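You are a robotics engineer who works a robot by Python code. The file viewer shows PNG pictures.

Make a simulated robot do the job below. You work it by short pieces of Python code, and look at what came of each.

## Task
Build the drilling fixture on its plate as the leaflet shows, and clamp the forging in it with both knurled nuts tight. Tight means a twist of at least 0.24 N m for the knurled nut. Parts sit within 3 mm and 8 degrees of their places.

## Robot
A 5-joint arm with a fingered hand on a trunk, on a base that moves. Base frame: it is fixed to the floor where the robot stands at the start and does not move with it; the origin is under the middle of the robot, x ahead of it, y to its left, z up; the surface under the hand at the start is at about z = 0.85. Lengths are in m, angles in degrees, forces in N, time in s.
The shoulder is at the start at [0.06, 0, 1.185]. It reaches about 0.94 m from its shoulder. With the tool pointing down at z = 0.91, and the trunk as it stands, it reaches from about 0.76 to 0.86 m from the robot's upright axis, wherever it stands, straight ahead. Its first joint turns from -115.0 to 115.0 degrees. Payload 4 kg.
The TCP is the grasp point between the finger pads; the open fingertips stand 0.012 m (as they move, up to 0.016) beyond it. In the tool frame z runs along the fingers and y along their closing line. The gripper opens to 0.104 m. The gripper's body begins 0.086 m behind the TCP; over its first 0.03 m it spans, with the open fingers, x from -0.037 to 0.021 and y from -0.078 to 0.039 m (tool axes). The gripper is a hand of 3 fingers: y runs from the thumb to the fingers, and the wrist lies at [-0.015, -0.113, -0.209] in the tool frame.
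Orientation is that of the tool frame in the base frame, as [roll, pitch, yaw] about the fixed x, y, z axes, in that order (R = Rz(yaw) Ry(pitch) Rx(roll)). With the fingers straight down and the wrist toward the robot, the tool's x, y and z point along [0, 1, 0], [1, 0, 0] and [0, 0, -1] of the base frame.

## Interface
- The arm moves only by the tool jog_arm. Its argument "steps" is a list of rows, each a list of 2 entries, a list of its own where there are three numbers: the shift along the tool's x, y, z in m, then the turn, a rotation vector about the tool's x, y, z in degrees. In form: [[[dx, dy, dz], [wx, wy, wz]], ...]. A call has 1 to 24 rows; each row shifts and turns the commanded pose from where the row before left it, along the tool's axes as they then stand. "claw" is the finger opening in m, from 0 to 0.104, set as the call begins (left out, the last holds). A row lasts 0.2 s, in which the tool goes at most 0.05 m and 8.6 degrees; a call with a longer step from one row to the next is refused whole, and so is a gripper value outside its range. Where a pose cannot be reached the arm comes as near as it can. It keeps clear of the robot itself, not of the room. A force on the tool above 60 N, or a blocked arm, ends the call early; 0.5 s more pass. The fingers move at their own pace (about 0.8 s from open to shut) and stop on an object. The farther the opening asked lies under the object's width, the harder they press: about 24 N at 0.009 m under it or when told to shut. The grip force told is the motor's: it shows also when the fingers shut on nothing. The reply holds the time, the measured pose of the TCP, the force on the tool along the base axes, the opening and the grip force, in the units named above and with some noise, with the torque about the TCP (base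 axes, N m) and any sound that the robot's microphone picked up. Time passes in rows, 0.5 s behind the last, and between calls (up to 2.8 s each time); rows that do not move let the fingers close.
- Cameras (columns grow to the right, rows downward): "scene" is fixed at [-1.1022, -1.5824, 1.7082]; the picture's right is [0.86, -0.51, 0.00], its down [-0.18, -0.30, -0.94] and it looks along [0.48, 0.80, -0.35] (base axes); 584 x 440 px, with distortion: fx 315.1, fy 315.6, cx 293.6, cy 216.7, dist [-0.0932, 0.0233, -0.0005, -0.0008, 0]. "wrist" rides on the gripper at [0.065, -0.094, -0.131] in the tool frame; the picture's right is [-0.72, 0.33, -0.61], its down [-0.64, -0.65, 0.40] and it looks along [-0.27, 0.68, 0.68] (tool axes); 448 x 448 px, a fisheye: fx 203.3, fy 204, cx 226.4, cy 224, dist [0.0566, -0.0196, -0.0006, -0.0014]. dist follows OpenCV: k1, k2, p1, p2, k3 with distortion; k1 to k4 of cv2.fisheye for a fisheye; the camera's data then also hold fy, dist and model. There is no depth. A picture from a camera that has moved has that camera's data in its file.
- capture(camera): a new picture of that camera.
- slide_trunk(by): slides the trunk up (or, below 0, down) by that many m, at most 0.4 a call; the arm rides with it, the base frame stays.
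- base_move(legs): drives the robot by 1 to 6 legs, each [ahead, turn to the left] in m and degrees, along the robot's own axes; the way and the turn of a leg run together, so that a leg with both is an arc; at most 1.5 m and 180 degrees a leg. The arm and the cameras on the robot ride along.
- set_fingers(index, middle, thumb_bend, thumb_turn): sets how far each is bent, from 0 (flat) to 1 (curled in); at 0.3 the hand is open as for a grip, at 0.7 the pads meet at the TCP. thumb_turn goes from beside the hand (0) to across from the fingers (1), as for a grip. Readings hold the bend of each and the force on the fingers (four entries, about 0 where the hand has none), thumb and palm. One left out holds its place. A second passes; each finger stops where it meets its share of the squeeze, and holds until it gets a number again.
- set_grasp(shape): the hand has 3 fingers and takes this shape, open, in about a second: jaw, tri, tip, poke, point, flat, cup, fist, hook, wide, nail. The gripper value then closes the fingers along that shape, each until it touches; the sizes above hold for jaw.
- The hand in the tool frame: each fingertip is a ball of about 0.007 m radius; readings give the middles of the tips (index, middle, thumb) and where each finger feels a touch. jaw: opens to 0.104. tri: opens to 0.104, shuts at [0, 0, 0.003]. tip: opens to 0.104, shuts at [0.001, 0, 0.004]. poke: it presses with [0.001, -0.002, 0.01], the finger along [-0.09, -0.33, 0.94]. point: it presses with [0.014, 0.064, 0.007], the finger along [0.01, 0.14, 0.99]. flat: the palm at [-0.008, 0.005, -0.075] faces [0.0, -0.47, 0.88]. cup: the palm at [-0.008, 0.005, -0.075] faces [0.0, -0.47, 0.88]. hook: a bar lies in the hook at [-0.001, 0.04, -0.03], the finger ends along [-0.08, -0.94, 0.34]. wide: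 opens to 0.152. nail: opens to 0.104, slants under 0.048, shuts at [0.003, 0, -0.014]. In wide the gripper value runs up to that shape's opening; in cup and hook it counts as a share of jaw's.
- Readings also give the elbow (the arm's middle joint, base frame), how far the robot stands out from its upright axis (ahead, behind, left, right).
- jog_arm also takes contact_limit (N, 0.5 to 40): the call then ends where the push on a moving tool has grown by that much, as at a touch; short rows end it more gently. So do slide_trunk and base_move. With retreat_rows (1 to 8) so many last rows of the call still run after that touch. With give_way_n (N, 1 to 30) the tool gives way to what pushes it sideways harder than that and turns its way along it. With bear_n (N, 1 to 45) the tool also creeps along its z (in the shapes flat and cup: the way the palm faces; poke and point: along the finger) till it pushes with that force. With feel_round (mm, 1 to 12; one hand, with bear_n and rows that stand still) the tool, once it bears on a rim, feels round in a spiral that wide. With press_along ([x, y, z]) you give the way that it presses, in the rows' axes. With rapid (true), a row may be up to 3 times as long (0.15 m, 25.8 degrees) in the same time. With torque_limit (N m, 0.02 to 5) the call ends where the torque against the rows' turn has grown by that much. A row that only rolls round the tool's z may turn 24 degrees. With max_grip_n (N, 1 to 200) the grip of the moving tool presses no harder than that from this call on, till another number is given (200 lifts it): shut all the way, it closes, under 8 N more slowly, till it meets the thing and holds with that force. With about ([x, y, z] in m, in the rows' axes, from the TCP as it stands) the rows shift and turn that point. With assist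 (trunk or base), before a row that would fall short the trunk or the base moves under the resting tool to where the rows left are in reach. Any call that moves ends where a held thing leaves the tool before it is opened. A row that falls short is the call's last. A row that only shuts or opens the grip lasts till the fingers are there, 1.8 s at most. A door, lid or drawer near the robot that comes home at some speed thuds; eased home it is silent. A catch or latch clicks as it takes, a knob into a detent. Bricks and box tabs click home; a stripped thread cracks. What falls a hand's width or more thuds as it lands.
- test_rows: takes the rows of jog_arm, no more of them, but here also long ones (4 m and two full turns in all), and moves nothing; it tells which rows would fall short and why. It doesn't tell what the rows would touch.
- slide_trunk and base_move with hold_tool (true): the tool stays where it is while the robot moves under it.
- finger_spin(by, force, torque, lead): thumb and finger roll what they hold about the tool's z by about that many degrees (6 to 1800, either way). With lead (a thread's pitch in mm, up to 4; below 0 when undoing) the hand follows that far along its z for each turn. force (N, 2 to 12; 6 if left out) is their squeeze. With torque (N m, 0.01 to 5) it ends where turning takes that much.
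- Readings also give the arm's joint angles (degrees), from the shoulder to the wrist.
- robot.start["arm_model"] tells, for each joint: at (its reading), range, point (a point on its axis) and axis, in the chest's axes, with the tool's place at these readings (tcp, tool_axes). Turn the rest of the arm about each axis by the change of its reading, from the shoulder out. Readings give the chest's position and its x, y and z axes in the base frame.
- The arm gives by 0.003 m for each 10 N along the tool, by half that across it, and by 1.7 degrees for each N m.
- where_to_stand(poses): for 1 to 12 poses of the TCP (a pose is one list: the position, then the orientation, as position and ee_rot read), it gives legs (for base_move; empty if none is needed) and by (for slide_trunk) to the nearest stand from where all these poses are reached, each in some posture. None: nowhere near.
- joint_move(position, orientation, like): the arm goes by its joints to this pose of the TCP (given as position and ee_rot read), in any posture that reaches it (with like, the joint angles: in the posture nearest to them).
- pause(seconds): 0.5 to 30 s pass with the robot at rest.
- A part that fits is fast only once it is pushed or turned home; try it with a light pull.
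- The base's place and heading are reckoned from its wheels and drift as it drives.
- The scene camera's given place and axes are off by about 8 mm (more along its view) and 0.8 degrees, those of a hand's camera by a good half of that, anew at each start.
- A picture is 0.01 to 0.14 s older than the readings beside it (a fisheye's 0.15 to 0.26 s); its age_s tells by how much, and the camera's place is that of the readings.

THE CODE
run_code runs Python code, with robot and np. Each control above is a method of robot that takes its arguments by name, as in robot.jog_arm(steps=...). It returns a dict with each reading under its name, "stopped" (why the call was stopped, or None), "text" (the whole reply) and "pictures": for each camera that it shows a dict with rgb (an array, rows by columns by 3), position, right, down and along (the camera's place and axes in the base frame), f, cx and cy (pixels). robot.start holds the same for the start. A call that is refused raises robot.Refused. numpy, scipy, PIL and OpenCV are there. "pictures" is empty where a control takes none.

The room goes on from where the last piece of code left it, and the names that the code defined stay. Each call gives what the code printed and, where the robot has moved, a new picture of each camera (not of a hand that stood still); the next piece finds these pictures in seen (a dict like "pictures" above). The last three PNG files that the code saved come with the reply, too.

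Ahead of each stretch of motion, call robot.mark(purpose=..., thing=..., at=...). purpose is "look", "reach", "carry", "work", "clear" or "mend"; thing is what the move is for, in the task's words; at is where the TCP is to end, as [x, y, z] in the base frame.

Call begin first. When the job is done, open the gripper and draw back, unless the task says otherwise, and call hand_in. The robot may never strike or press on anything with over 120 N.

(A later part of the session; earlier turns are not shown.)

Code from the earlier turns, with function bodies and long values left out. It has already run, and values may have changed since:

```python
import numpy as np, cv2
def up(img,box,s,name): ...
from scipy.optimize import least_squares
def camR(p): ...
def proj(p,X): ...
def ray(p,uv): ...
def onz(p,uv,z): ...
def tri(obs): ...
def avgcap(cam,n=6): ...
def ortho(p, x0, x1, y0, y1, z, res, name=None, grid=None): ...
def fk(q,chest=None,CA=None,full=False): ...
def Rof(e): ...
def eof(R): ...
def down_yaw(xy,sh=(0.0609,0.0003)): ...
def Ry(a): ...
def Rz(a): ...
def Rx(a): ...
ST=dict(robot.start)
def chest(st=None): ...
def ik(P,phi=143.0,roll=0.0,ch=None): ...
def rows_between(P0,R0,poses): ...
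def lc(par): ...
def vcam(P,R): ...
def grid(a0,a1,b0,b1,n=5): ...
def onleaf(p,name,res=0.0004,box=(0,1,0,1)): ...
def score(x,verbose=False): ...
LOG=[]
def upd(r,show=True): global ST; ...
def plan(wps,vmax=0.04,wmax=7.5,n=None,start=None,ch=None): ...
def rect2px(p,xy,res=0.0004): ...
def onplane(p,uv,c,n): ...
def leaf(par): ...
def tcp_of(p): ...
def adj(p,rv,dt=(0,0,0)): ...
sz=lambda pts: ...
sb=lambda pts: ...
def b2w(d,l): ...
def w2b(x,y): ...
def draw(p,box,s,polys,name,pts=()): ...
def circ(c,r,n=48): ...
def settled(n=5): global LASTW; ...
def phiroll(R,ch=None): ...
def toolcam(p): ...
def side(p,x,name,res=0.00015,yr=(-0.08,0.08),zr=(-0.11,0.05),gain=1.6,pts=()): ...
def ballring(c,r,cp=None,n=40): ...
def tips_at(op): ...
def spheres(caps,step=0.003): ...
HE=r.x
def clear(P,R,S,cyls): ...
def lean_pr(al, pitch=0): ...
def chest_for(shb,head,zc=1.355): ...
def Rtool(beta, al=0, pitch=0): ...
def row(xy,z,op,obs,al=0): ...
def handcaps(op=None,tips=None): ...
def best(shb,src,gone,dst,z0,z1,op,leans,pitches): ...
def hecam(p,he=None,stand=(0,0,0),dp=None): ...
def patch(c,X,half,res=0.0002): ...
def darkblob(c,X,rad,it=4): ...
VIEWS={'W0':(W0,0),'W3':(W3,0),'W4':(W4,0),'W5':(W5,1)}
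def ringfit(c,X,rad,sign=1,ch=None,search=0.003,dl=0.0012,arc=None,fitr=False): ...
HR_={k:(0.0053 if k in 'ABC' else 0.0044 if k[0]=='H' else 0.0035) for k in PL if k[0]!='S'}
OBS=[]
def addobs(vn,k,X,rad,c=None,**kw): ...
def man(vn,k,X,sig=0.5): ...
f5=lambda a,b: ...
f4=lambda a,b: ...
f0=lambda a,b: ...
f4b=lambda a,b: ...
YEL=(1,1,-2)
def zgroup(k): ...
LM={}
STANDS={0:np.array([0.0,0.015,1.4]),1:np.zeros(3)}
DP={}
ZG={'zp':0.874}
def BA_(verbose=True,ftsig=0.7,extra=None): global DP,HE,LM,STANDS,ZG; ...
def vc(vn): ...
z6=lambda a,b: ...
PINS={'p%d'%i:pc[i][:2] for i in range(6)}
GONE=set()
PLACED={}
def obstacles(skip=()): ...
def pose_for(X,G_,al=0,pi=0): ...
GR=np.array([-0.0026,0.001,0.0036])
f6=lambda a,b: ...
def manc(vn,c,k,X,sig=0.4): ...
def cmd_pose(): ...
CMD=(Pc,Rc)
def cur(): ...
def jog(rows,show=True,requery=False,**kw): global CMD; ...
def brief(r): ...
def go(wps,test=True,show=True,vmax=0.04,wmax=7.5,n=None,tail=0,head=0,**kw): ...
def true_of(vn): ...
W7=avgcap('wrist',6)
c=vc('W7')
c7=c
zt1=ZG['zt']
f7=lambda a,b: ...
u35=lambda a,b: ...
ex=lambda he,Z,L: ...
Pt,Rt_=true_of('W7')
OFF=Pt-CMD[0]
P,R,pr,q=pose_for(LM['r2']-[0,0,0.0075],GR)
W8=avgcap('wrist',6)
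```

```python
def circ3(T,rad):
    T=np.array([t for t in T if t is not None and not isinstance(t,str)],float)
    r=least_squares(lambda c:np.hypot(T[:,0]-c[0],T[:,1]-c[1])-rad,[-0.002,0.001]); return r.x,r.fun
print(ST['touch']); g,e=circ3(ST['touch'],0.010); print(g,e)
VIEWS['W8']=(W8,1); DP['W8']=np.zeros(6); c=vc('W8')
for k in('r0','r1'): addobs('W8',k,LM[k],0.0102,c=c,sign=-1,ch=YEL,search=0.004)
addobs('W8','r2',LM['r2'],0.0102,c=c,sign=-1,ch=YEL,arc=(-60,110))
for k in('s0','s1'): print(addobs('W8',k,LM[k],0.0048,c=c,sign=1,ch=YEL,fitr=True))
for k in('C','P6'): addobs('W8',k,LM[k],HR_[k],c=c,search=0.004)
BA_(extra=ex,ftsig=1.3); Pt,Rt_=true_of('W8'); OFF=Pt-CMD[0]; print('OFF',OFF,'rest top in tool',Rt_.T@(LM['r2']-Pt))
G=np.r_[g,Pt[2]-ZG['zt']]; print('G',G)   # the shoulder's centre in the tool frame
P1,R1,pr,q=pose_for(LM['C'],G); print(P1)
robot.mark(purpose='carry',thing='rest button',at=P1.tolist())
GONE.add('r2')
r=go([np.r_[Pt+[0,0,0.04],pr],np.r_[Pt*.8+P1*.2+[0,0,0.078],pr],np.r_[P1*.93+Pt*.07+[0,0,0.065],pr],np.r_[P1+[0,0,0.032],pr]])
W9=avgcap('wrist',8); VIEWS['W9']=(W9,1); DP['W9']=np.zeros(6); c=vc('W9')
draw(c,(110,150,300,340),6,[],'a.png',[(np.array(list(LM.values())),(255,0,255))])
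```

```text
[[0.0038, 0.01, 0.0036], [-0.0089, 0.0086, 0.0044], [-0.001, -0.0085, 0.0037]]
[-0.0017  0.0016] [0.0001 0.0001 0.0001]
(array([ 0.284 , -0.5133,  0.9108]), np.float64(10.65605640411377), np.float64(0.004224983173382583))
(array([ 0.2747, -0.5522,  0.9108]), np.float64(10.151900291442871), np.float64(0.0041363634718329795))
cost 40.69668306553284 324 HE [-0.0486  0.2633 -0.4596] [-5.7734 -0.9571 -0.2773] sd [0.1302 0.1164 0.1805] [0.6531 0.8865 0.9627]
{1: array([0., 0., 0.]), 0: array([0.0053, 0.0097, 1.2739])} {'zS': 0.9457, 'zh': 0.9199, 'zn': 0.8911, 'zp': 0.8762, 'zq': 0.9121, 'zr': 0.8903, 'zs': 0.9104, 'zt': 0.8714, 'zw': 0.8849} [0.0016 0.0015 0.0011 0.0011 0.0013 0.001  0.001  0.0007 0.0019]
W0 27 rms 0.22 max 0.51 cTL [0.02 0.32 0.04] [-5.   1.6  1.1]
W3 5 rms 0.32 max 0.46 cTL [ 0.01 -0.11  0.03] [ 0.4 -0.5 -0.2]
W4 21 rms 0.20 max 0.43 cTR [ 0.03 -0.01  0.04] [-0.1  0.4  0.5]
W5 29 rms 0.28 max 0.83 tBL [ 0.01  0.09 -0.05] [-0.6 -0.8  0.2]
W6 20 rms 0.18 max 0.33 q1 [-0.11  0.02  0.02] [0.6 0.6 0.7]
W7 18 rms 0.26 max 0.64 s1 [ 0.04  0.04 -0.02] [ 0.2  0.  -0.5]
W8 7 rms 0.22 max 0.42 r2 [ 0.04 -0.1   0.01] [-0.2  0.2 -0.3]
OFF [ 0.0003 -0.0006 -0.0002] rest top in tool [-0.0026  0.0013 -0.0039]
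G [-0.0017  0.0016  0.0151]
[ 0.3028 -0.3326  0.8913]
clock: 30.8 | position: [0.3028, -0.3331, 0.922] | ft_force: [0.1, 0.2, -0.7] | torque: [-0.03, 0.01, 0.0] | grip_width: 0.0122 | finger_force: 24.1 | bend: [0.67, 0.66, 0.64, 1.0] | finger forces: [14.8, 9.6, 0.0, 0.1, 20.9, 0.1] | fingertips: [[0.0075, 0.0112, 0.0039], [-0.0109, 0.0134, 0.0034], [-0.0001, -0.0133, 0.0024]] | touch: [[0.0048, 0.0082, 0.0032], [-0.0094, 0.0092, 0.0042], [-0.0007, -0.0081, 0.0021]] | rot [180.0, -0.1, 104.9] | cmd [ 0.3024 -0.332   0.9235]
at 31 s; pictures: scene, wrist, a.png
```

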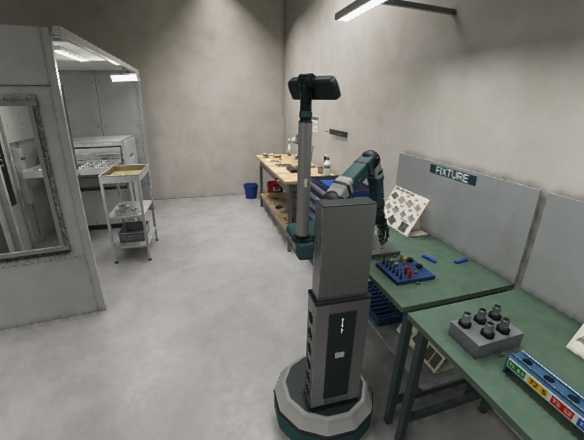

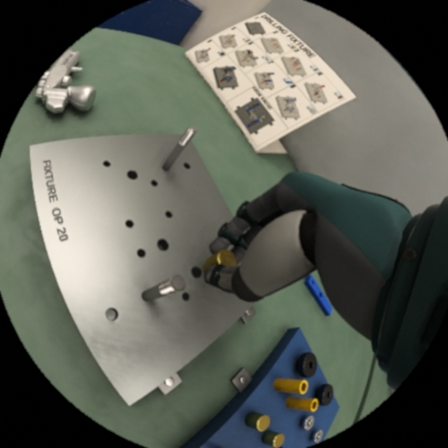

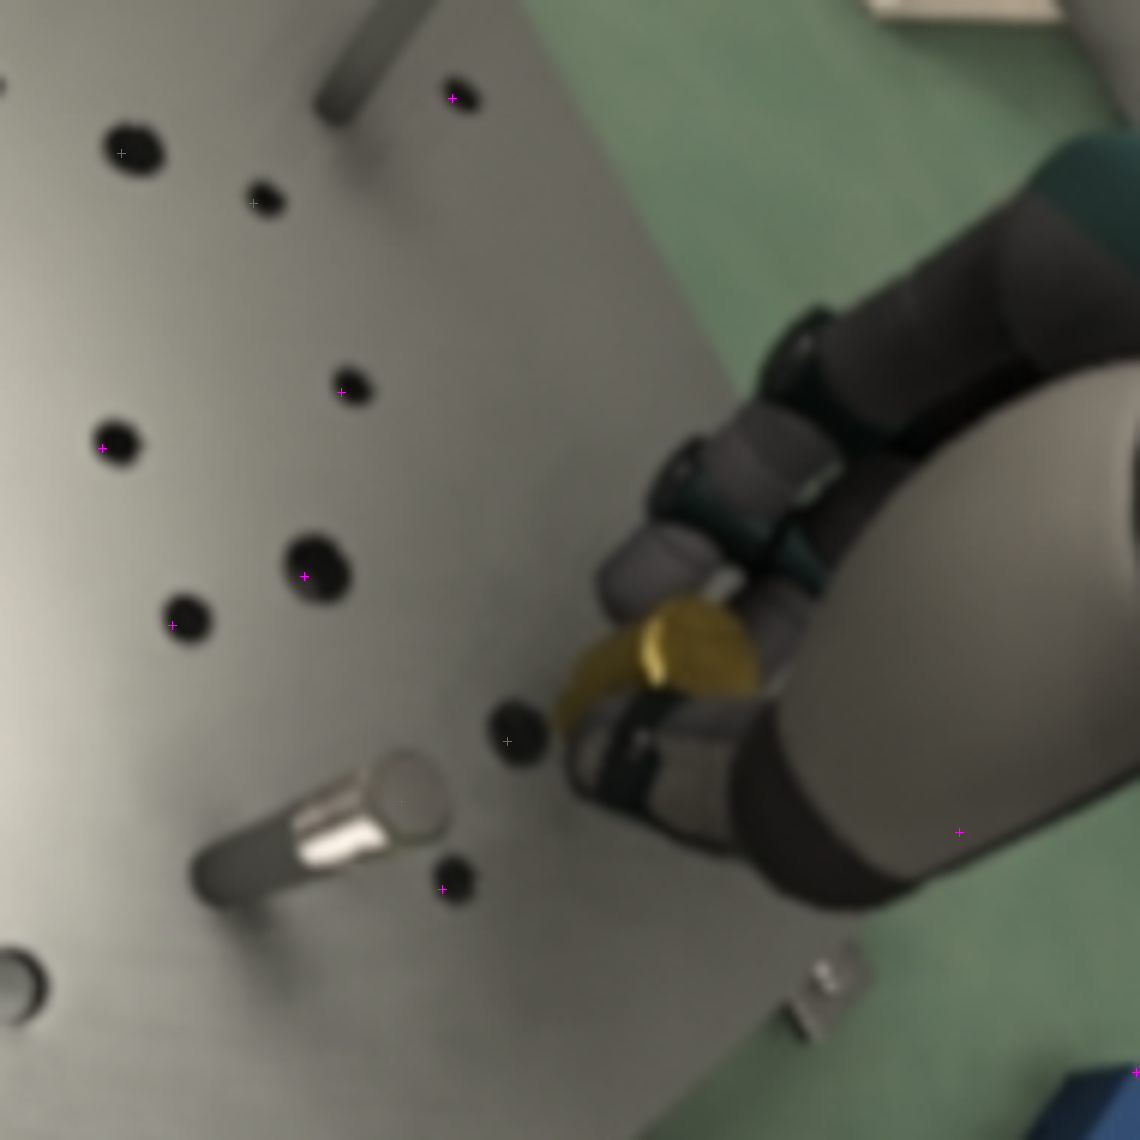

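```python
def holeobs(vn,ks,search=0.004):
    c=vc(vn)
    for k in ks: addobs(vn,k,LM[k],HR_[k],c=c,search=search)
holeobs('W9',[k for k in HR_ if k!='HR'])
c=vc('W9'); print(addobs('W9','HR',LM['HR'],0.0047,c=c,search=0.004))
OBS.append(('W9','SRt',np.array([408.5,797.5])/6+[109.5,149.5],0.3))
for k in('r0','r1'): addobs('W9',k,LM[k],0.0102,c=c,sign=-1,ch=YEL,search=0.005)
BA_(extra=ex,ftsig=1.3); Pt,Rt_=true_of('W9'); OFF=Pt-CMD[0]; print('OFF',OFF)
g,e=circ3(ST['touch'],0.010); print(g,e)
def cyl_lines(c0,ax,prof,n=40):
    ax=np.array(ax,float); ax/=np.linalg.norm(ax); a=np.cross(ax,[0,1,0]); a/=np.linalg.norm(a); b=np.cross(ax,a); t=np.linspace(0,2*np.pi,n)[:,None]
    return [np.array(c0)+ax*z+r_*(np.cos(t)*a+np.sin(t)*b) for z,r_ in prof]
def showheld(p,c0,ax,prof,name,box=(190,225,255,290),s=14,gain=1.8,extra=()):
    q=hecam(toolcam(p)); q['rgb']=np.clip(q['rgbf']*gain,0,255).astype(np.uint8)
    return draw(q,box,s,[(L,(0,255,255)) for L in cyl_lines(c0,ax,prof)]+list(extra),name)
showheld(W9,(*g,0.0035),(0,0,1),[(-0.0075,0.0102),(0.0116,0.0102),(0.026,0.005)],'a.png')
showheld(W8,(-0.0017,0.0016,0.0035),(0,0,1),[(-0.0075,0.0102),(0.0116,0.0102)],'b.png')
```

```text
(array([ 0.2182, -0.3105,  0.8762]), np.float64(7.028850078582764), 0.0047)
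cost 50.490909922399844 358 HE [-0.0236  0.2314 -0.2752] [-5.4328 -0.4989 -0.2462] sd [0.1103 0.1069 0.1599] [0.6305 0.7874 0.8999]
{1: array([0., 0., 0.]), 0: array([0.0073, 0.0099, 1.2393])} {'zS': 0.9433, 'zh': 0.9198, 'zn': 0.8908, 'zp': 0.876, 'zq': 0.9119, 'zr': 0.89, 'zs': 0.9101, 'zt': 0.8712, 'zw': 0.8846} [0.0014 0.0015 0.0011 0.001  0.0013 0.001  0.001  0.0007 0.0019]
W0 27 rms 0.26 max 0.72 SRt [-0.01  0.27  0.08] [-5.1  1.6  0.9]
W3 5 rms 0.32 max 0.49 cTL [ 0.01 -0.14  0.07] [ 0.8 -0.6 -0.2]
W4 21 rms 0.22 max 0.42 cTR [ 0.02 -0.01  0.07] [-0.5  0.5  0.5]
W5 29 rms 0.33 max 0.84 tBL [ 0.03  0.02 -0.04] [-0.1 -0.9  0.2]
W6 20 rms 0.19 max 0.33 q1 [-0.1   0.01  0.01] [0.8 0.5 0.7]
W7 18 rms 0.27 max 0.64 s1 [ 0.04  0.03 -0.02] [ 0.5 -0.1 -0.5]
W8 7 rms 0.22 max 0.43 r2 [ 0.04 -0.1  -0.01] [ 0.   0.2 -0.3]
W9 14 rms 0.12 max 0.33 HR [-0.07  0.11 -0.06] [-1.5  0.2  0.1]
OFF [-0.0003 -0.0011 -0.0013]
[-0.0028  0.0017] [0. 0. 0.]
at 31 s; pictures: a.png, b.png
```

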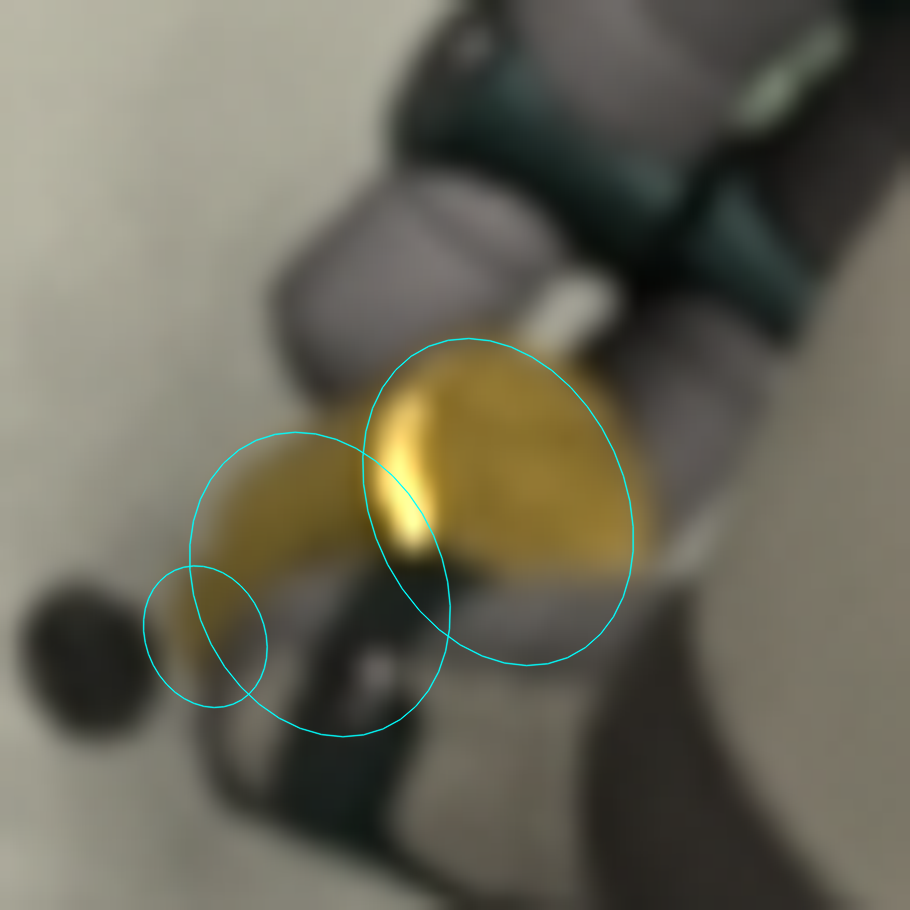

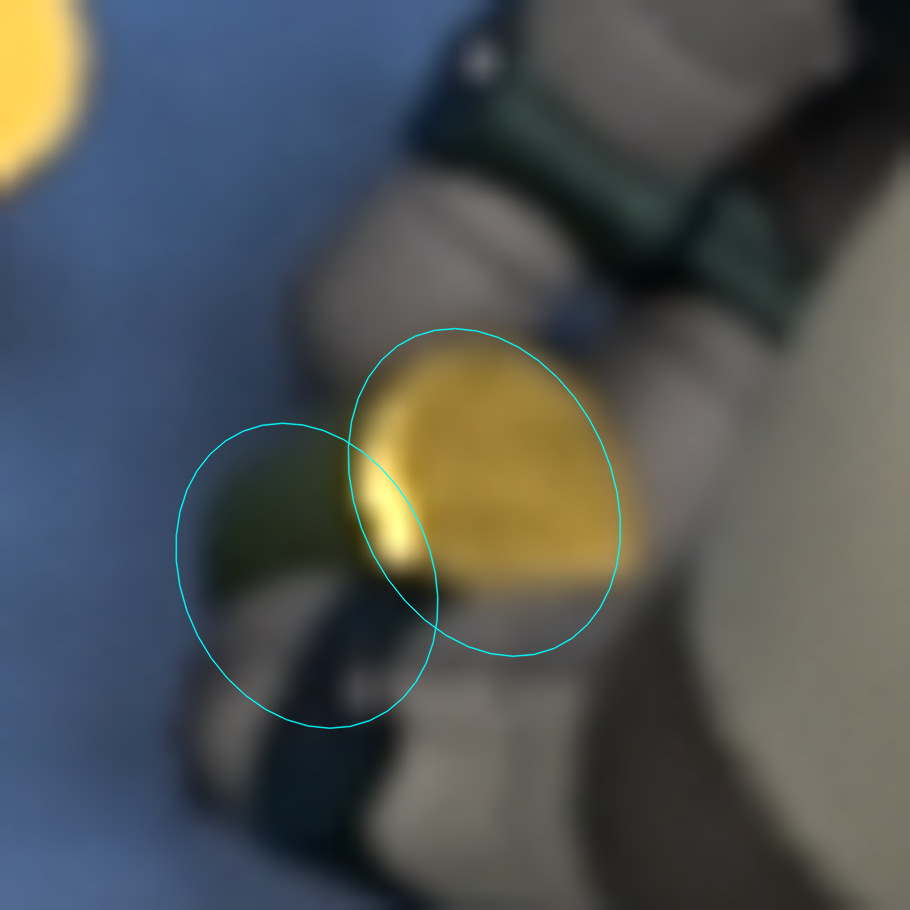

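```python
G=np.array([-0.0027,0.0011,0.0151]); P1,R1,pr,q=pose_for(LM['C'],G); print(P1-Pt,P1)
r=go([np.r_[P1+[0,0,0.02],pr],np.r_[P1-[0,0,0.002],pr]],vmax=0.005,contact_limit=5)
W10=avgcap('wrist',6); showheld(W10,(-0.0027,0.0011,0.0035),(0,0,1),[(-0.0075,0.0102),(0.0116,0.0102)],'a.png'); print(CMD[0]+OFF-P1)
```

```text
[ 0.0022  0.0012 -0.0312] [ 0.3043 -0.3319  0.8911]
clock: 32.7 | position: [0.305, -0.3319, 0.9055] | ft_force: [0.5, -0.4, 1.1] | torque: [0.01, 0.02, -0.03] | grip_width: 0.0122 | finger_force: 23.8 | bend: [0.68, 0.67, 0.64, 1.0] | finger forces: [14.7, 8.8, 0.0, 0.1, 20.7, 0.0] | fingertips: [[0.0079, 0.0114, 0.0031], [-0.011, 0.0117, 0.0029], [0.0023, -0.0137, 0.0025]] | touch: [[0.0059, 0.008, 0.0026], [-0.0077, 0.0073, 0.0047], [0.0012, -0.0074, 0.002]] | stopped in row 7: the force on the tool changed by as much as was asked; the commanded pose now lies on the row's line, as far along as the tool got | rot [179.9, -0.2, 104.9] | cmd [ 0.3045 -0.3315  0.9044]
[-0.0001 -0.0007  0.0121]
at 33 s; pictures: scene, wrist, a.png
```

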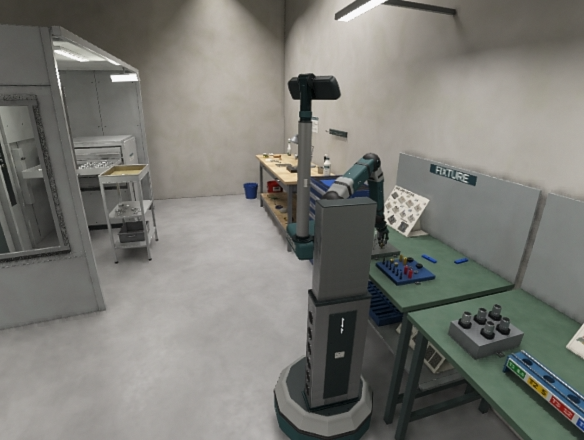

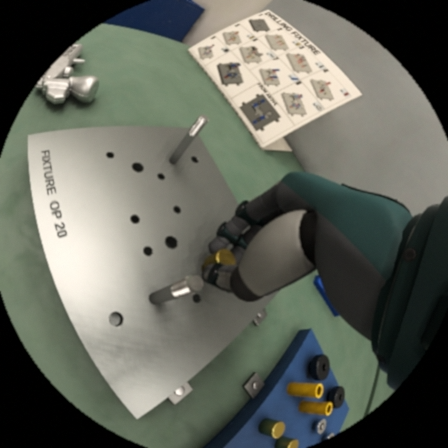

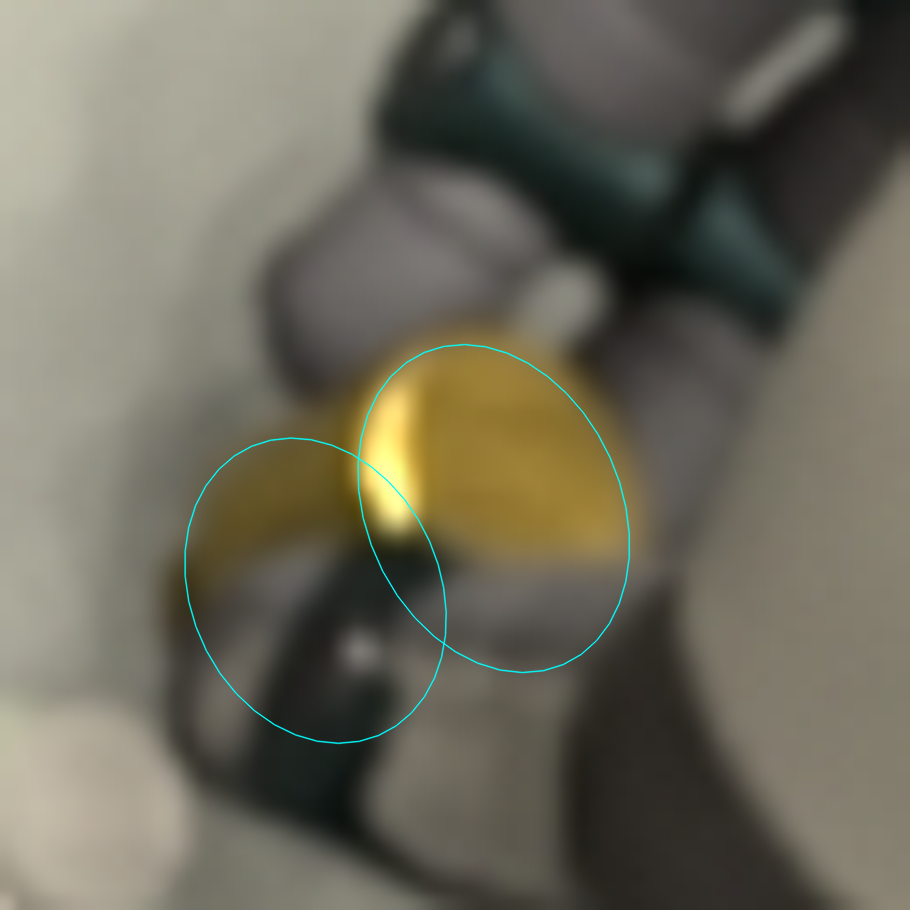

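```python
def localize(vn,p,holes=(),extraobs=(),stand=1,prior=(0.15,0.0012),show=True,search=0.004):
    """pose of one new view from the fixed map"""
    VIEWS[vn]=(p,stand); DP[vn]=np.zeros(6); OBS[:]=[o for o in OBS if o[0]!=vn]
    for it in range(2):
        OBS[:]=[o for o in OBS if o[0]!=vn]; c=vc(vn)
        for k in holes: addobs(vn,k,LM[k],HR_[k],c=c,search=search if it==0 else 0.001)
        for k,rad,kw in extraobs: addobs(vn,k,LM[k],rad,c=c,search=search if it==0 else 0.001,**kw)
        o=[a for a in OBS if a[0]==vn]; X=np.array([LM[a[1]] for a in o]); U=np.array([a[2] for a in o])
        f=lambda d:np.r_[((proj(hecam(p,HE,STANDS[stand],d),X)-U)/0.2).ravel(),d[:3]/np.radians(prior[0]),d[3:]/prior[1]]
        r=least_squares(f,DP[vn],loss='soft_l1',x_scale=[.002]*3+[.001]*3); DP[vn]=r.x
    e=np.linalg.norm(proj(vc(vn),X)-U,axis=1)
    if show: print(vn,'res',{a[1]:round(float(x),2) for a,x in zip(o,e)},np.degrees(r.x[:3]).round(2),(r.x[3:]*1e3).round(1))
    bad={a[1] for a,x in zip(o,e) if x>0.8}; OBS[:]=[a for a in OBS if not(a[0]==vn and a[1] in bad)]
    return true_of(vn)
Pt,Rt_=localize('W10',W10,['A','B','P1','P2','P3','P4','P5','HL'])
print('hole in tool',Rt_.T@(LM['C']-Pt),'OFF',Pt-CMD[0],circ3(ST['touch'],0.01))
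ring=(circ(LM['C'],0.0053)-Pt)@Rt_
showheld(W10,(-0.0012,0.0016,0.0025),(0,0,1),[(-0.0075,0.0102),(0.0116,0.0102),(0.025,0.005)],'a.png',extra=[(ring,(255,0,0))])
```

```text
W10 res {'A': 0.05, 'B': 0.2, 'P1': 0.08, 'P2': 0.05, 'P3': 0.19, 'P4': 0.08, 'P5': 0.21, 'HL': 0.04} [ 0.02  0.07 -0.04] [-0.6  3.  -0.4]
hole in tool [-0.0048  0.0006  0.027 ] OFF [-0.0002  0.0018 -0.0014] (array([-0.0007,  0.0014]), array([-0.0006, -0.0009, -0.001 ]))
at 33 s; pictures: a.png
```

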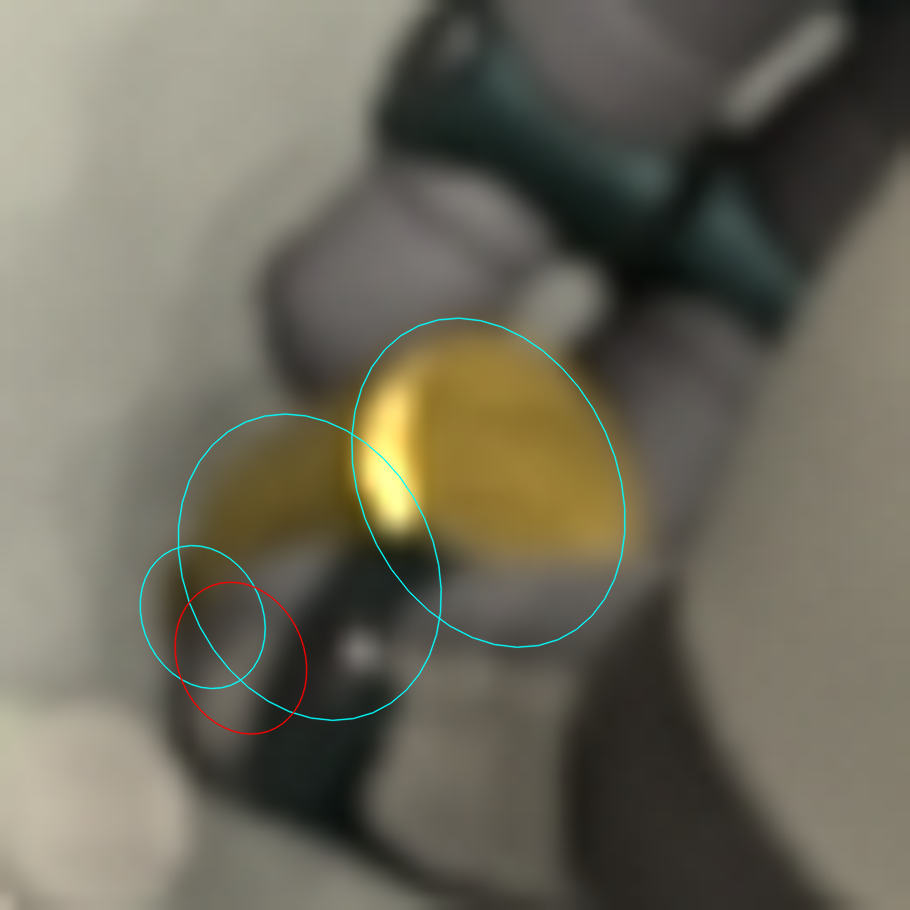

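```python
RT=dict(sign=-1,ch=YEL)
for prior in[(0.15,0.0012),(1.0,0.01)]:
    Pt,Rt_=localize('W10',W10,['A','B','P1','P2','P3','P4','P5','HL','HR'],[('r0',0.0102,RT)],prior=prior); print('hole in tool',Rt_.T@(LM['C']-Pt),Pt,eof(Rt_),'OFF',Pt-CMD[0])
print(true_of('W9')[0],eof(true_of('W9')[1]),eof(CMD[1]))
print(LOG[-2]['joint angles'],LOG[-1]['joint angles'],LOG[-2]['chest position'],LOG[-1]['chest position'])
Wn=avgcap('wrist',6); print(np.abs(Wn['rgbf']-W10['rgbf']).mean(),tcp_of(Wn)[0],tcp_of(W10)[0])
Pt,Rt_=localize('W10',Wn,['A','B','P1','P2','P3','P4','P5','HL','HR'],[('r0',0.0102,RT)]); print('hole in tool',Rt_.T@(LM['C']-Pt))
draw(vc('W10'),(20,100,350,448),3.5,[],'a.png',[(np.array(list(LM.values())),(255,0,255))])
```

```text
W10 res {'A': 0.07, 'B': 0.15, 'P1': 0.03, 'P2': 0.04, 'P3': 0.15, 'P4': 0.07, 'P5': 0.28, 'HL': 0.09, 'HR': 0.64, 'r0': 0.12} [ 0.06  0.06 -0.04] [-0.7  3.  -0.4]
hole in tool [-0.0049  0.0007  0.027 ] [ 0.3042 -0.3297  0.903 ] [-179.8875   -0.0946  105.0891] OFF [-0.0003  0.0018 -0.0015]
W10 res {'A': 0.06, 'B': 0.14, 'P1': 0.04, 'P2': 0.02, 'P3': 0.17, 'P4': 0.07, 'P5': 0.25, 'HL': 0.1, 'HR': 0.67, 'r0': 0.15} [ 0.1   0.16 -0.05] [-0.7  3.  -0.4]
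hole in tool [-0.0049  0.0007  0.027 ] [ 0.3043 -0.3297  0.9029] [-179.8004   -0.1546  105.0883] OFF [-0.0002  0.0018 -0.0015]
[ 0.3021 -0.3331  0.9222] [-179.7135    0.0813  105.0318] [179.9882  -0.0113 105.3452]
[59.6, 53.1, 0.0, 109.6, 0.0, -19.6, 0.1] [59.4, 56.1, 0.0, 107.6, 0.0, -20.7, 0.3] [-0.2382, -0.5489, 1.2845] [-0.2384, -0.5491, 1.2845]
2.1235342 [ 0.305  -0.3327  0.9034] [ 0.305  -0.3327  0.9034]
W10 res {'A': 0.05, 'B': 0.17, 'P1': 0.04, 'P2': 0.05, 'P3': 0.15, 'P4': 0.08, 'P5': 0.28, 'HL': 0.11, 'HR': 0.65, 'r0': 0.16} [ 0.07  0.05 -0.04] [-0.7  3.  -0.4]
hole in tool [-0.0049  0.0006  0.027 ]
at 33 s; pictures: a.png
```

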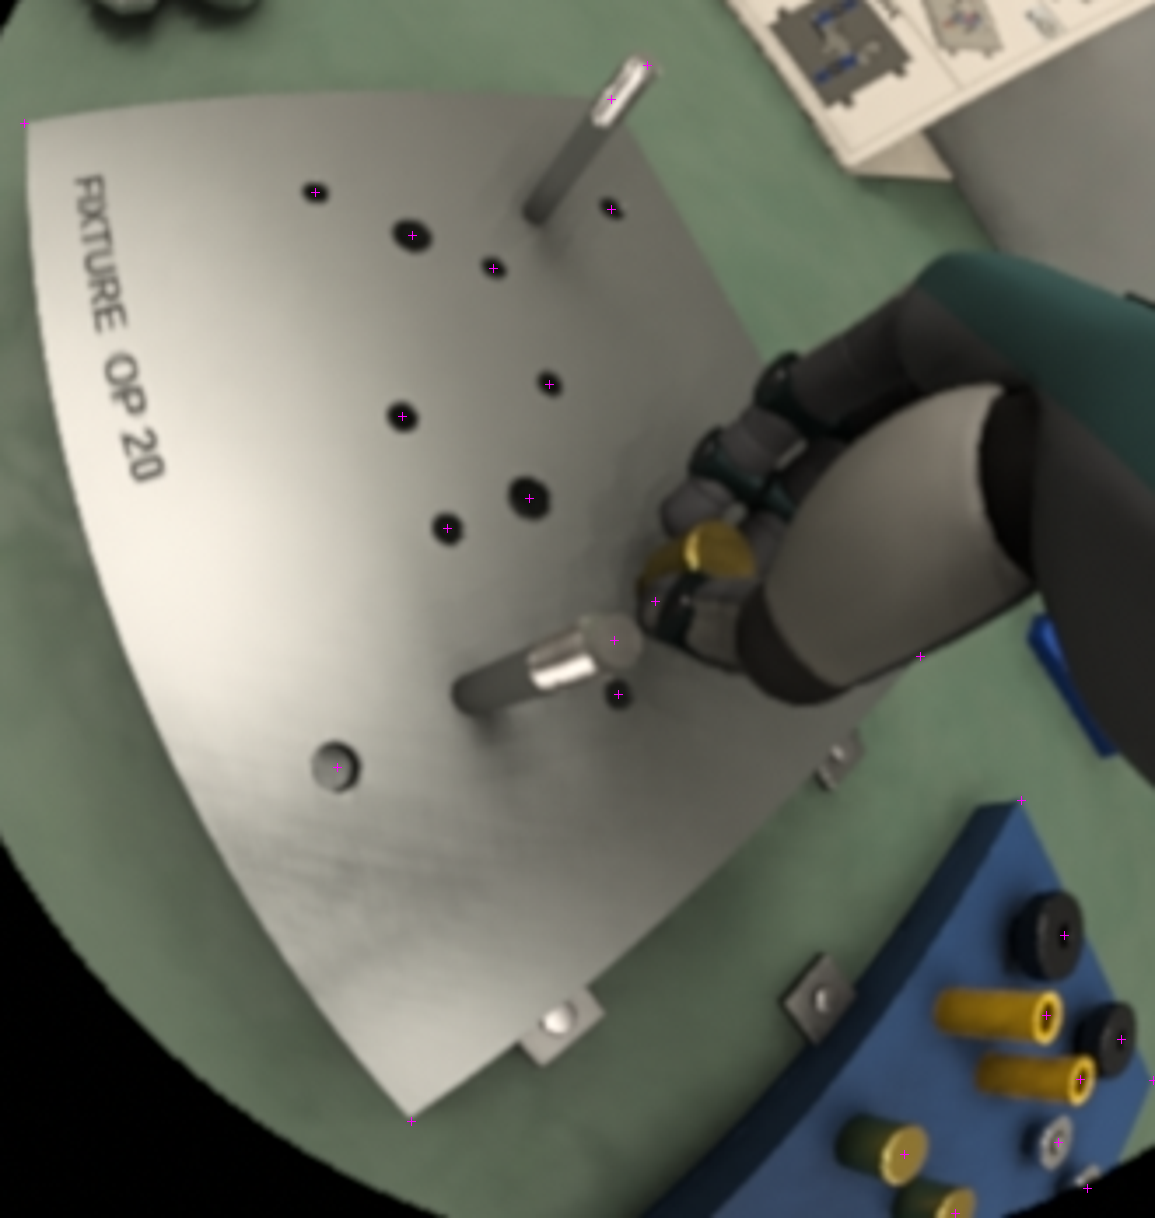

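```python
Z0=[[0,0,0],[0,0,0]]
def rel(ds,**kw):
    """rows of base-frame shifts that keep the arm's lean"""
    P0,R0,ph,ro=cur(); poses=[]; P=P0.copy()
    for d in ds: P=P+np.array(d); poses.append((P,ik(P,ph,ro)[1]))
    return jog(rows_between(P0,R0,poses),**kw)
d=Rt_@np.array([-0.0033,-0.0006,0]); d[2]=0
r=rel([d*.3+[0,0,0.0015],d*.7,[0,0,0]]+[[0,0,-0.003]]*6,contact_limit=5)
W11=avgcap('wrist',6); Pt,Rt_=localize('W11',W11,['A','B','P1','P2','P3','P4','P5','HL']); print('hole in tool',Rt_.T@(LM['C']-Pt),'OFF',Pt-CMD[0],circ3(ST['touch'],0.01))
ring=(circ(LM['C'],0.0053)-Pt)@Rt_
showheld(W11,(-0.0022,0.0013,0.003),(0,0,1),[(-0.0075,0.0102),(0.0116,0.0102),(0.024,0.005)],'a.png',extra=[(ring,(255,0,0))])
```

```text
clock: 35.1 | position: [0.3056, -0.3338, 0.8911] | ft_force: [0.6, 2.8, 0.8] | torque: [0.02, -0.01, -0.02] | grip_width: 0.0122 | finger_force: 23.8 | bend: [0.66, 0.67, 0.65, 1.0] | finger forces: [14.6, 10.1, 0.1, 0.1, 20.6, 0.0] | fingertips: [[0.0038, 0.013, 0.0041], [-0.011, 0.0117, 0.0029], [0.0041, -0.0129, 0.0026]] | touch: [[0.0024, 0.0088, 0.004], [-0.0092, 0.0087, 0.0029], [0.0026, -0.0093, 0.0028]] | stopped in row 9: the force on the tool changed by as much as was asked; the commanded pose now lies on the row's line, as far along as the tool got | rot [179.9, -0.1, 104.9] | cmd [ 0.3044 -0.3345  0.8922]
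W11 res {'A': 0.05, 'B': 0.19, 'P1': 0.07, 'P2': 0.02, 'P3': 0.04, 'P4': 0.05, 'P5': 0.16, 'HL': 0.06} [-0.02  0.05 -0.02] [-0.7  1.6 -0.8]
hole in tool [-0.0029  0.0005  0.0152] OFF [ 0.0005  0.003  -0.0011] (array([-0.0027,  0.0001]), array([0.0001, 0.0008, 0.0008]))
at 35 s; pictures: scene, wrist, a.png
```

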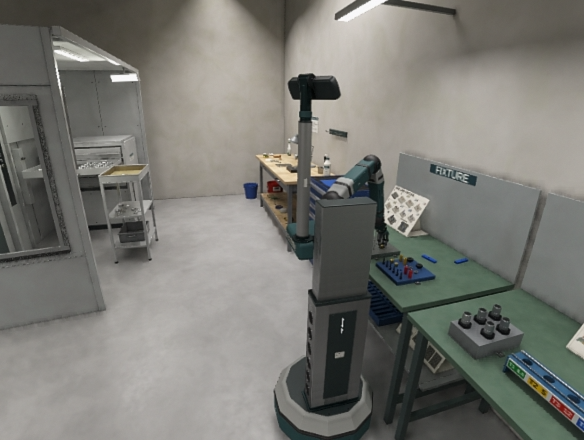

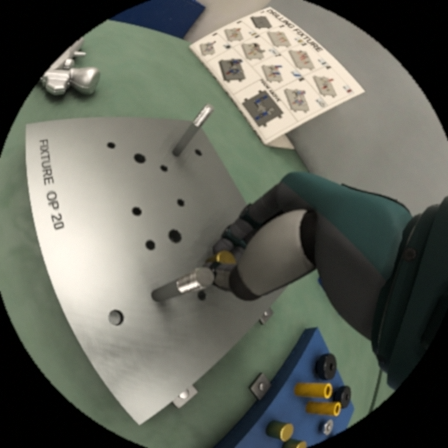

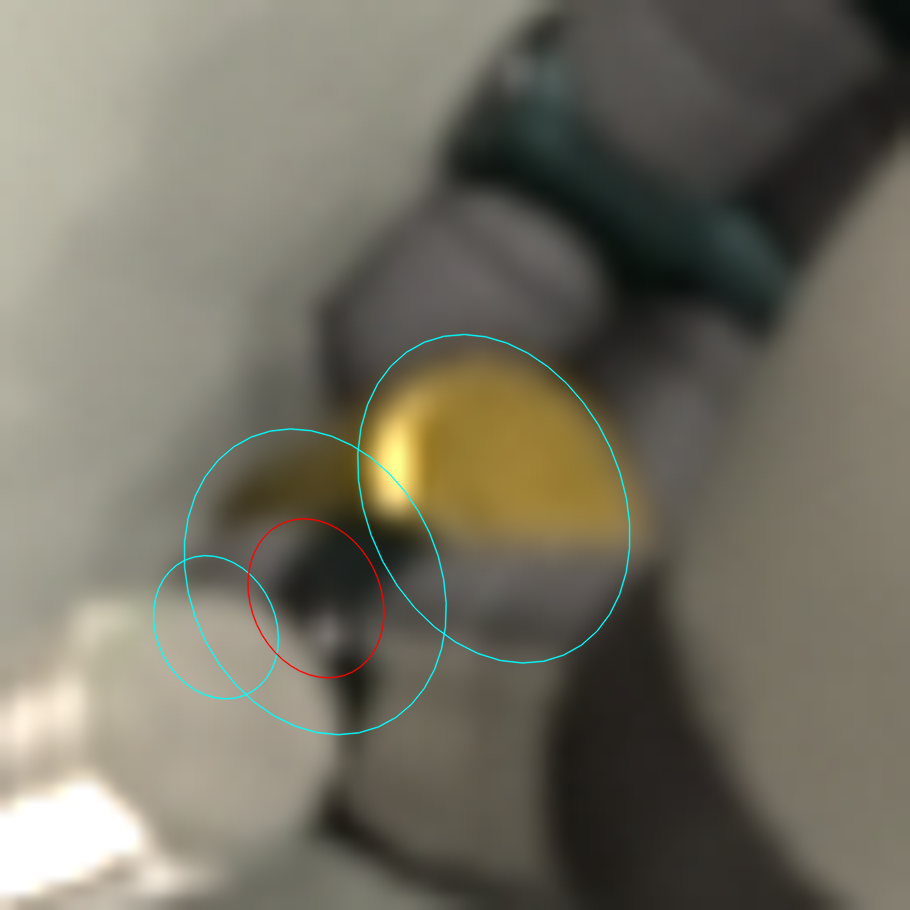

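```python
robot.mark(purpose='work',thing='rest button',at=(Pt-[0,0,0.001]).tolist())
d=Rt_@np.array([0.0012,0,0]); d[2]=0
r=rel([d+[0,0,-0.002],[0,0,-0.002],[0,0,0],[0,0,0]])
W12=avgcap('wrist',6); Pt,Rt_=localize('W12',W12,['A','B','P1','P2','P3','P4','P5','HL']); print('hole in tool',Rt_.T@(LM['C']-Pt),'OFF',Pt-CMD[0])
c=vc('W12'); print(ringfit(c,LM['C']+[0,0,0.0188],0.0102,sign=-1,ch=YEL,arc=(-50,130)),LM['C'])
```

```text
clock: 36.4 | position: [0.3061, -0.3337, 0.8923] | ft_force: [0.1, 4.3, 7.0] | mean force: [0.28, 3.12, 6.39] | torque: [-0.01, -0.01, -0.02] | grip_width: 0.0122 | finger_force: 24.0 | bend: [0.68, 0.67, 0.64, 1.0] | finger forces: [12.5, 12.7, 0.0, 0.0, 23.0, 0.0] | fingertips: [[0.006, 0.0107, 0.0037], [-0.011, 0.0117, 0.0029], [0.003, -0.0125, 0.0018]] | touch: [[0.0042, 0.0075, 0.0025], [-0.0093, 0.0086, 0.0031], [0.001, -0.0089, 0.0016]] | rot [179.7, -0.1, 105.0] | cmd [ 0.3041 -0.3334  0.8882]
W12 res {'A': 0.06, 'B': 0.09, 'P1': 0.17, 'P2': 0.15, 'P3': 0.21, 'P4': 0.04, 'P5': 0.09, 'HL': 0.09} [ 0.03  0.1  -0.11] [-1.5  1.  -2.3]
hole in tool [-0.0032  0.0012  0.0145] OFF [-0.0001  0.002   0.0023]
(array([ 0.3069, -0.3347,  0.8948]), np.float64(6.598602294921875), 0.0102) [ 0.3061 -0.3342  0.876 ]
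at 36 s; pictures: scene, wrist
```

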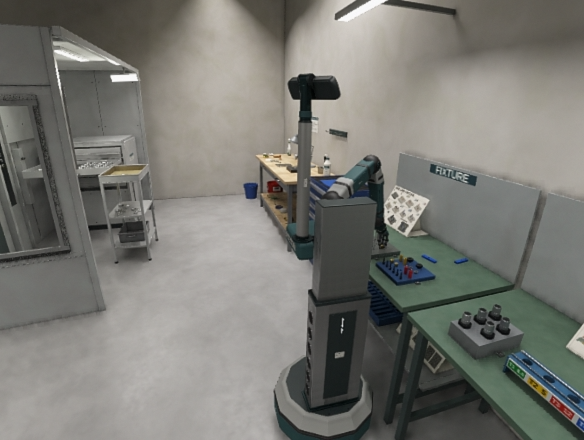

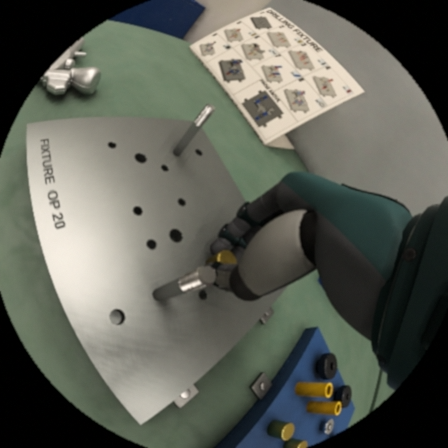

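```python
PLACED['C']=(0.0102,0.019)
for k,i in zip(PINS,range(6)): PINS[k]=LM['q%d'%i][:2]
S22=spheres(handcaps(0.022),0.003)
for al in(-10,-5,0,5,10):
    out=[]
    for k,sk in[('r0',[]),('r1',[])]:
        P,R,pr,q=pose_for(LM[k]-[0,0,0.007],GR,al,0); c=clear(P,R,S22,obstacles([k]+sk)); out.append('%s %.0f %s'%(k,c[0]*1e3,c[1]))
    for k in 'AB':
        P,R,pr,q=pose_for(LM[k]+[0,0,0.012],GR,al,0); c=clear(P,R,S22,obstacles()); out.append('%s %.0f %s'%(k,c[0]*1e3,c[1]))
    print(al,' | '.join(out))
```

```text
-10 r0 9 s0 | r1 5 s1 | A 17 SLt | B 5 SRt
-5 r0 4 s0 | r1 1 s1 | A 12 SLt | B 7 SRt
0 r0 1 s0 | r1 2 s1 | A 7 SLt | B 7 SRt
5 r0 2 s0 | r1 7 s1 | A -2 SLt | B 8 SRt
10 r0 7 s0 | r1 8 s1 | A -9 SLt | B 7 SRt
at 36 s; pictures: none, as the robot has not moved
```

```python
OFF=np.array([0.0,0.001,-0.001])
def transit(dst,pr1,zs,lift=0.03,**kw):
    """up from here, over at height zs, and down to dst"""
    P0,R0,ph,ro=cur(); P0=P0+OFF; pr0=np.array([ph,ro]); pr1=np.array(pr1); dst=np.array(dst)
    w1=np.r_[P0[:2],max(min(P0[2]+lift,zs-0.008),P0[2]+0.002),pr0]; m=(P0+dst)/2
    w2=np.r_[m[:2],zs+0.008,(pr0+pr1)/2]; w3=np.r_[dst[:2],max(zs-0.012,dst[2]+0.004),pr1]
    return go([w1,w2,w3,np.r_[dst,pr1]],**kw)
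def sweep(dst,pr1,zs,S,skip=(),lift=0.03,extraS=None):
    P0,R0,ph,ro=cur(); P0=P0+OFF; pr0=np.array([ph,ro]); pr1=np.array(pr1); dst=np.array(dst)
    w1=np.r_[P0[:2],max(min(P0[2]+lift,zs-0.008),P0[2]+0.002),pr0]; m=(P0+dst)/2
    w2=np.r_[m[:2],zs+0.008,(pr0+pr1)/2]; w3=np.r_[dst[:2],max(zs-0.012,dst[2]+0.004),pr1]
    rows,poses,qs=plan([w1,w2,w3,np.r_[dst,pr1]],start=(P0,R0,ph,ro),n=60); ob=obstacles(skip)
    if extraS is not None: S=np.r_[S,extraS]
    cs=[clear(P,R,S,ob) for P,R in poses]; i=int(np.argmin([c[0] for c in cs])); return round(cs[i][0]*1e3,1),cs[i][1],i
AL=6; P,R,pr,q=pose_for(LM['r1']-[0,0,0.0065],GR,AL); pre=P+[0,0,0.022]
print(sweep(pre,pr,0.955,S22,['C','r1'],lift=0.05))
robot.mark(purpose='clear',thing='rest button',at=(Pt+[0,0,0.05]).tolist())
r=rel([[0,0,0.002],[0,0,0.001]],claw=0.022,show=False)
robot.mark(purpose='reach',thing='rest button',at=P.tolist())
r=transit(pre,pr,0.955,lift=0.05)
W13=avgcap('wrist',6); SL_=dict(sign=1,ch=YEL)
Pt,Rt_=localize('W13',W13,['P6'],[('r0',0.0102,RT),('r1',0.0102,dict(RT,arc=(-40,170))),('s0',0.0042,SL_),('s1',0.0042,SL_)]); print('OFF',Pt-CMD[0],'err',pre-Pt)
draw(vc('W13'),(0,40,340,400),3,[(circ(LM['C']+[0,0,0.0188],0.0102),(0,255,255))],'a.png',[(np.array(list(LM.values())),(255,0,255))])
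```

```text
(np.float64(12.5), 'SRt', 0)
clock: 39.6 | position: [0.2155, -0.5428, 0.9097] | ft_force: [-0.6, -1.0, 0.2] | torque: [-0.03, -0.01, 0.0] | grip_width: 0.0213 | finger_force: 0.0 | bend: [0.62, 0.62, 0.62, 1.0] | finger forces: [0.0, 0.0, 0.0, 0.0, 0.0, 0.0] | fingertips: [[0.0062, 0.0174, 0.0039], [-0.0107, 0.0174, 0.0037], [-0.0004, -0.0196, 0.004]] | rot [-179.9, -5.9, 73.0] | cmd [ 0.217  -0.5418  0.9104]
W13 res {'P6': 0.06, 'r0': 0.16, 'r1': 0.54, 's0': 0.05, 's1': 0.33} [ 0.01 -0.   -0.01] [0.9 1.6 3.4]
OFF [-0.0011  0.0006  0.0019] err [ 0.0011  0.0004 -0.0029]
at 40 s; pictures: scene, wrist, a.png
```

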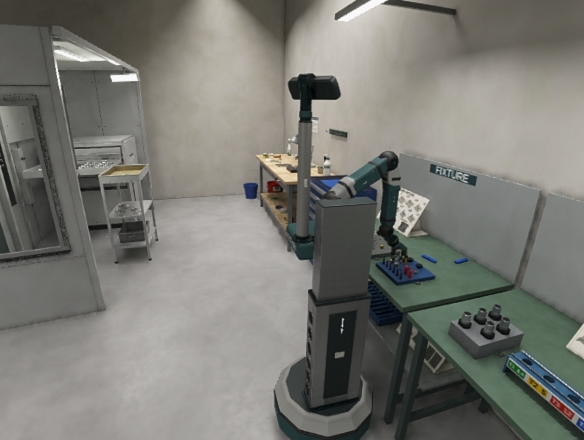

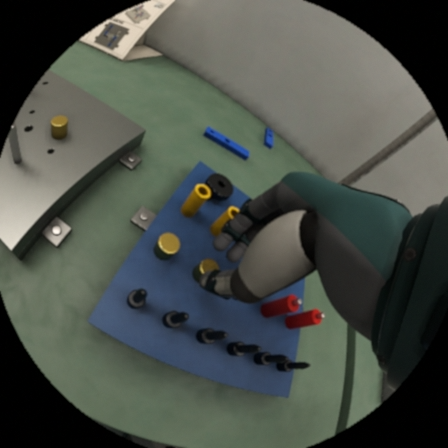

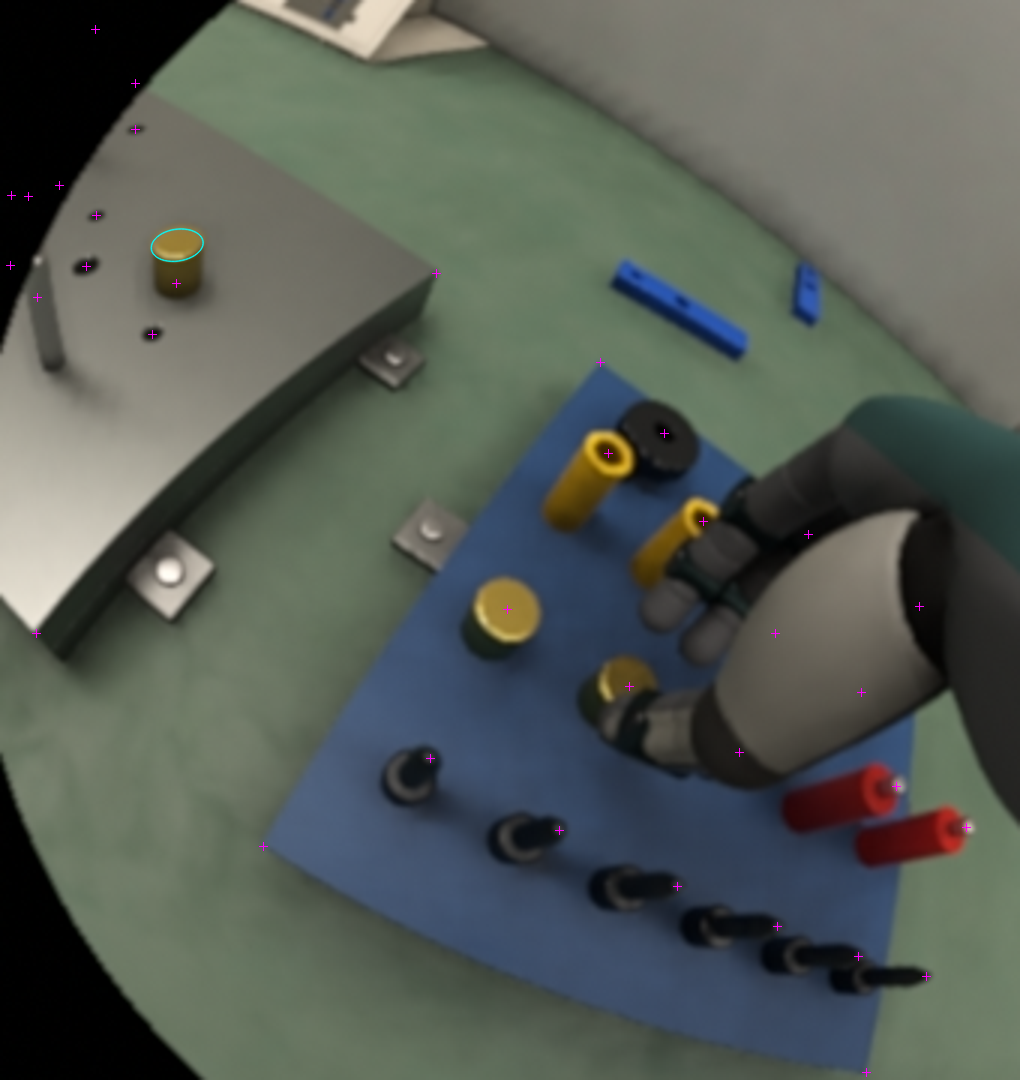

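```python
PG=dict(sign=-1,ch=(0,0.3,1),dl=0.001)
Pt,Rt_=localize('W13',W13,['P6','B'],[('r0',0.0102,RT),('r1',0.0102,dict(RT,arc=(-40,150))),('s0',0.0042,SL_),('s1',0.0042,SL_),('h0',0.002,PG),('h1',0.002,PG)]); OFF=Pt-CMD[0]; print('OFF',OFF)
P,R,pr,q=pose_for(LM['r1']-[0,0,0.0062],GR,AL)
r=go([np.r_[P,pr]],vmax=0.008,contact_limit=4)
r=jog([Z0]*3,claw=0.0)
W14=avgcap('wrist',6)
Pt,Rt_=localize('W14',W14,['P6'],[('r0',0.0102,RT),('s0',0.0042,SL_),('h0',0.002,PG),('h1',0.002,PG)]); print('OFF',Pt-CMD[0],'shoulder in tool',Rt_.T@(LM['r1']-[0,0,0.0188]-Pt))
ax=Rt_.T@[0,0,-1]; showheld(W14,Rt_.T@(LM['r1']-Pt),ax,[(0,0.0102),(0.0188,0.0102)],'a.png')
```

```text
W13 res {'P6': 0.03, 'B': 0.03, 'r0': 0.08, 'r1': 0.64, 's0': 0.16, 's1': 0.27, 'h0': 0.36, 'h1': 0.02} [ 0.13 -0.12  0.01] [1.1 1.5 2.8]
OFF [-0.0009  0.0005  0.0014]
clock: 41.3 | position: [0.218, -0.5429, 0.8849] | ft_force: [-0.4, -0.3, 0.1] | torque: [-0.01, -0.02, -0.02] | grip_width: 0.0213 | finger_force: 0.0 | bend: [0.62, 0.62, 0.62, 1.0] | finger forces: [0.0, 0.0, 0.1, 0.0, 0.2, 0.1] | fingertips: [[0.0062, 0.0174, 0.0039], [-0.0107, 0.0174, 0.0037], [-0.0004, -0.0196, 0.004]] | rot [180.0, -5.9, 73.0] | cmd [ 0.2179 -0.5413  0.8863]
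clock: 42.6 | position: [0.218, -0.5422, 0.8845] | ft_force: [-1.7, -0.5, 0.2] | mean force: [-0.9, 0.07, 0.24] | torque: [0.0, 0.0, 0.0] | grip_width: 0.0133 | finger_force: 16.8 | bend: [0.65, 0.68, 0.65, 1.0] | finger forces: [10.1, 5.9, 0.1, 0.0, 15.2, 0.0] | fingertips: [[0.0057, 0.0147, 0.0043], [-0.0116, 0.01, 0.0027], [-0.0005, -0.0137, 0.0027]] | touch: [[0.0052, 0.0106, 0.0034], [-0.0065, 0.0071, 0.005], [-0.001, -0.0088, 0.0031]] | rot [-179.9, -5.9, 73.0] | cmd [ 0.2179 -0.5413  0.8863]
W14 res {'P6': 0.1, 'r0': 0.11, 's0': 0.36, 'h0': 0.06, 'h1': 0.13} [ 0.03 -0.11 -0.08] [-0.5 -0.5  0.2]
OFF [-0.001  -0.0012 -0.002 ] shoulder in tool [-0.0019  0.0006  0.0129]
at 43 s; pictures: scene, wrist, a.png
```

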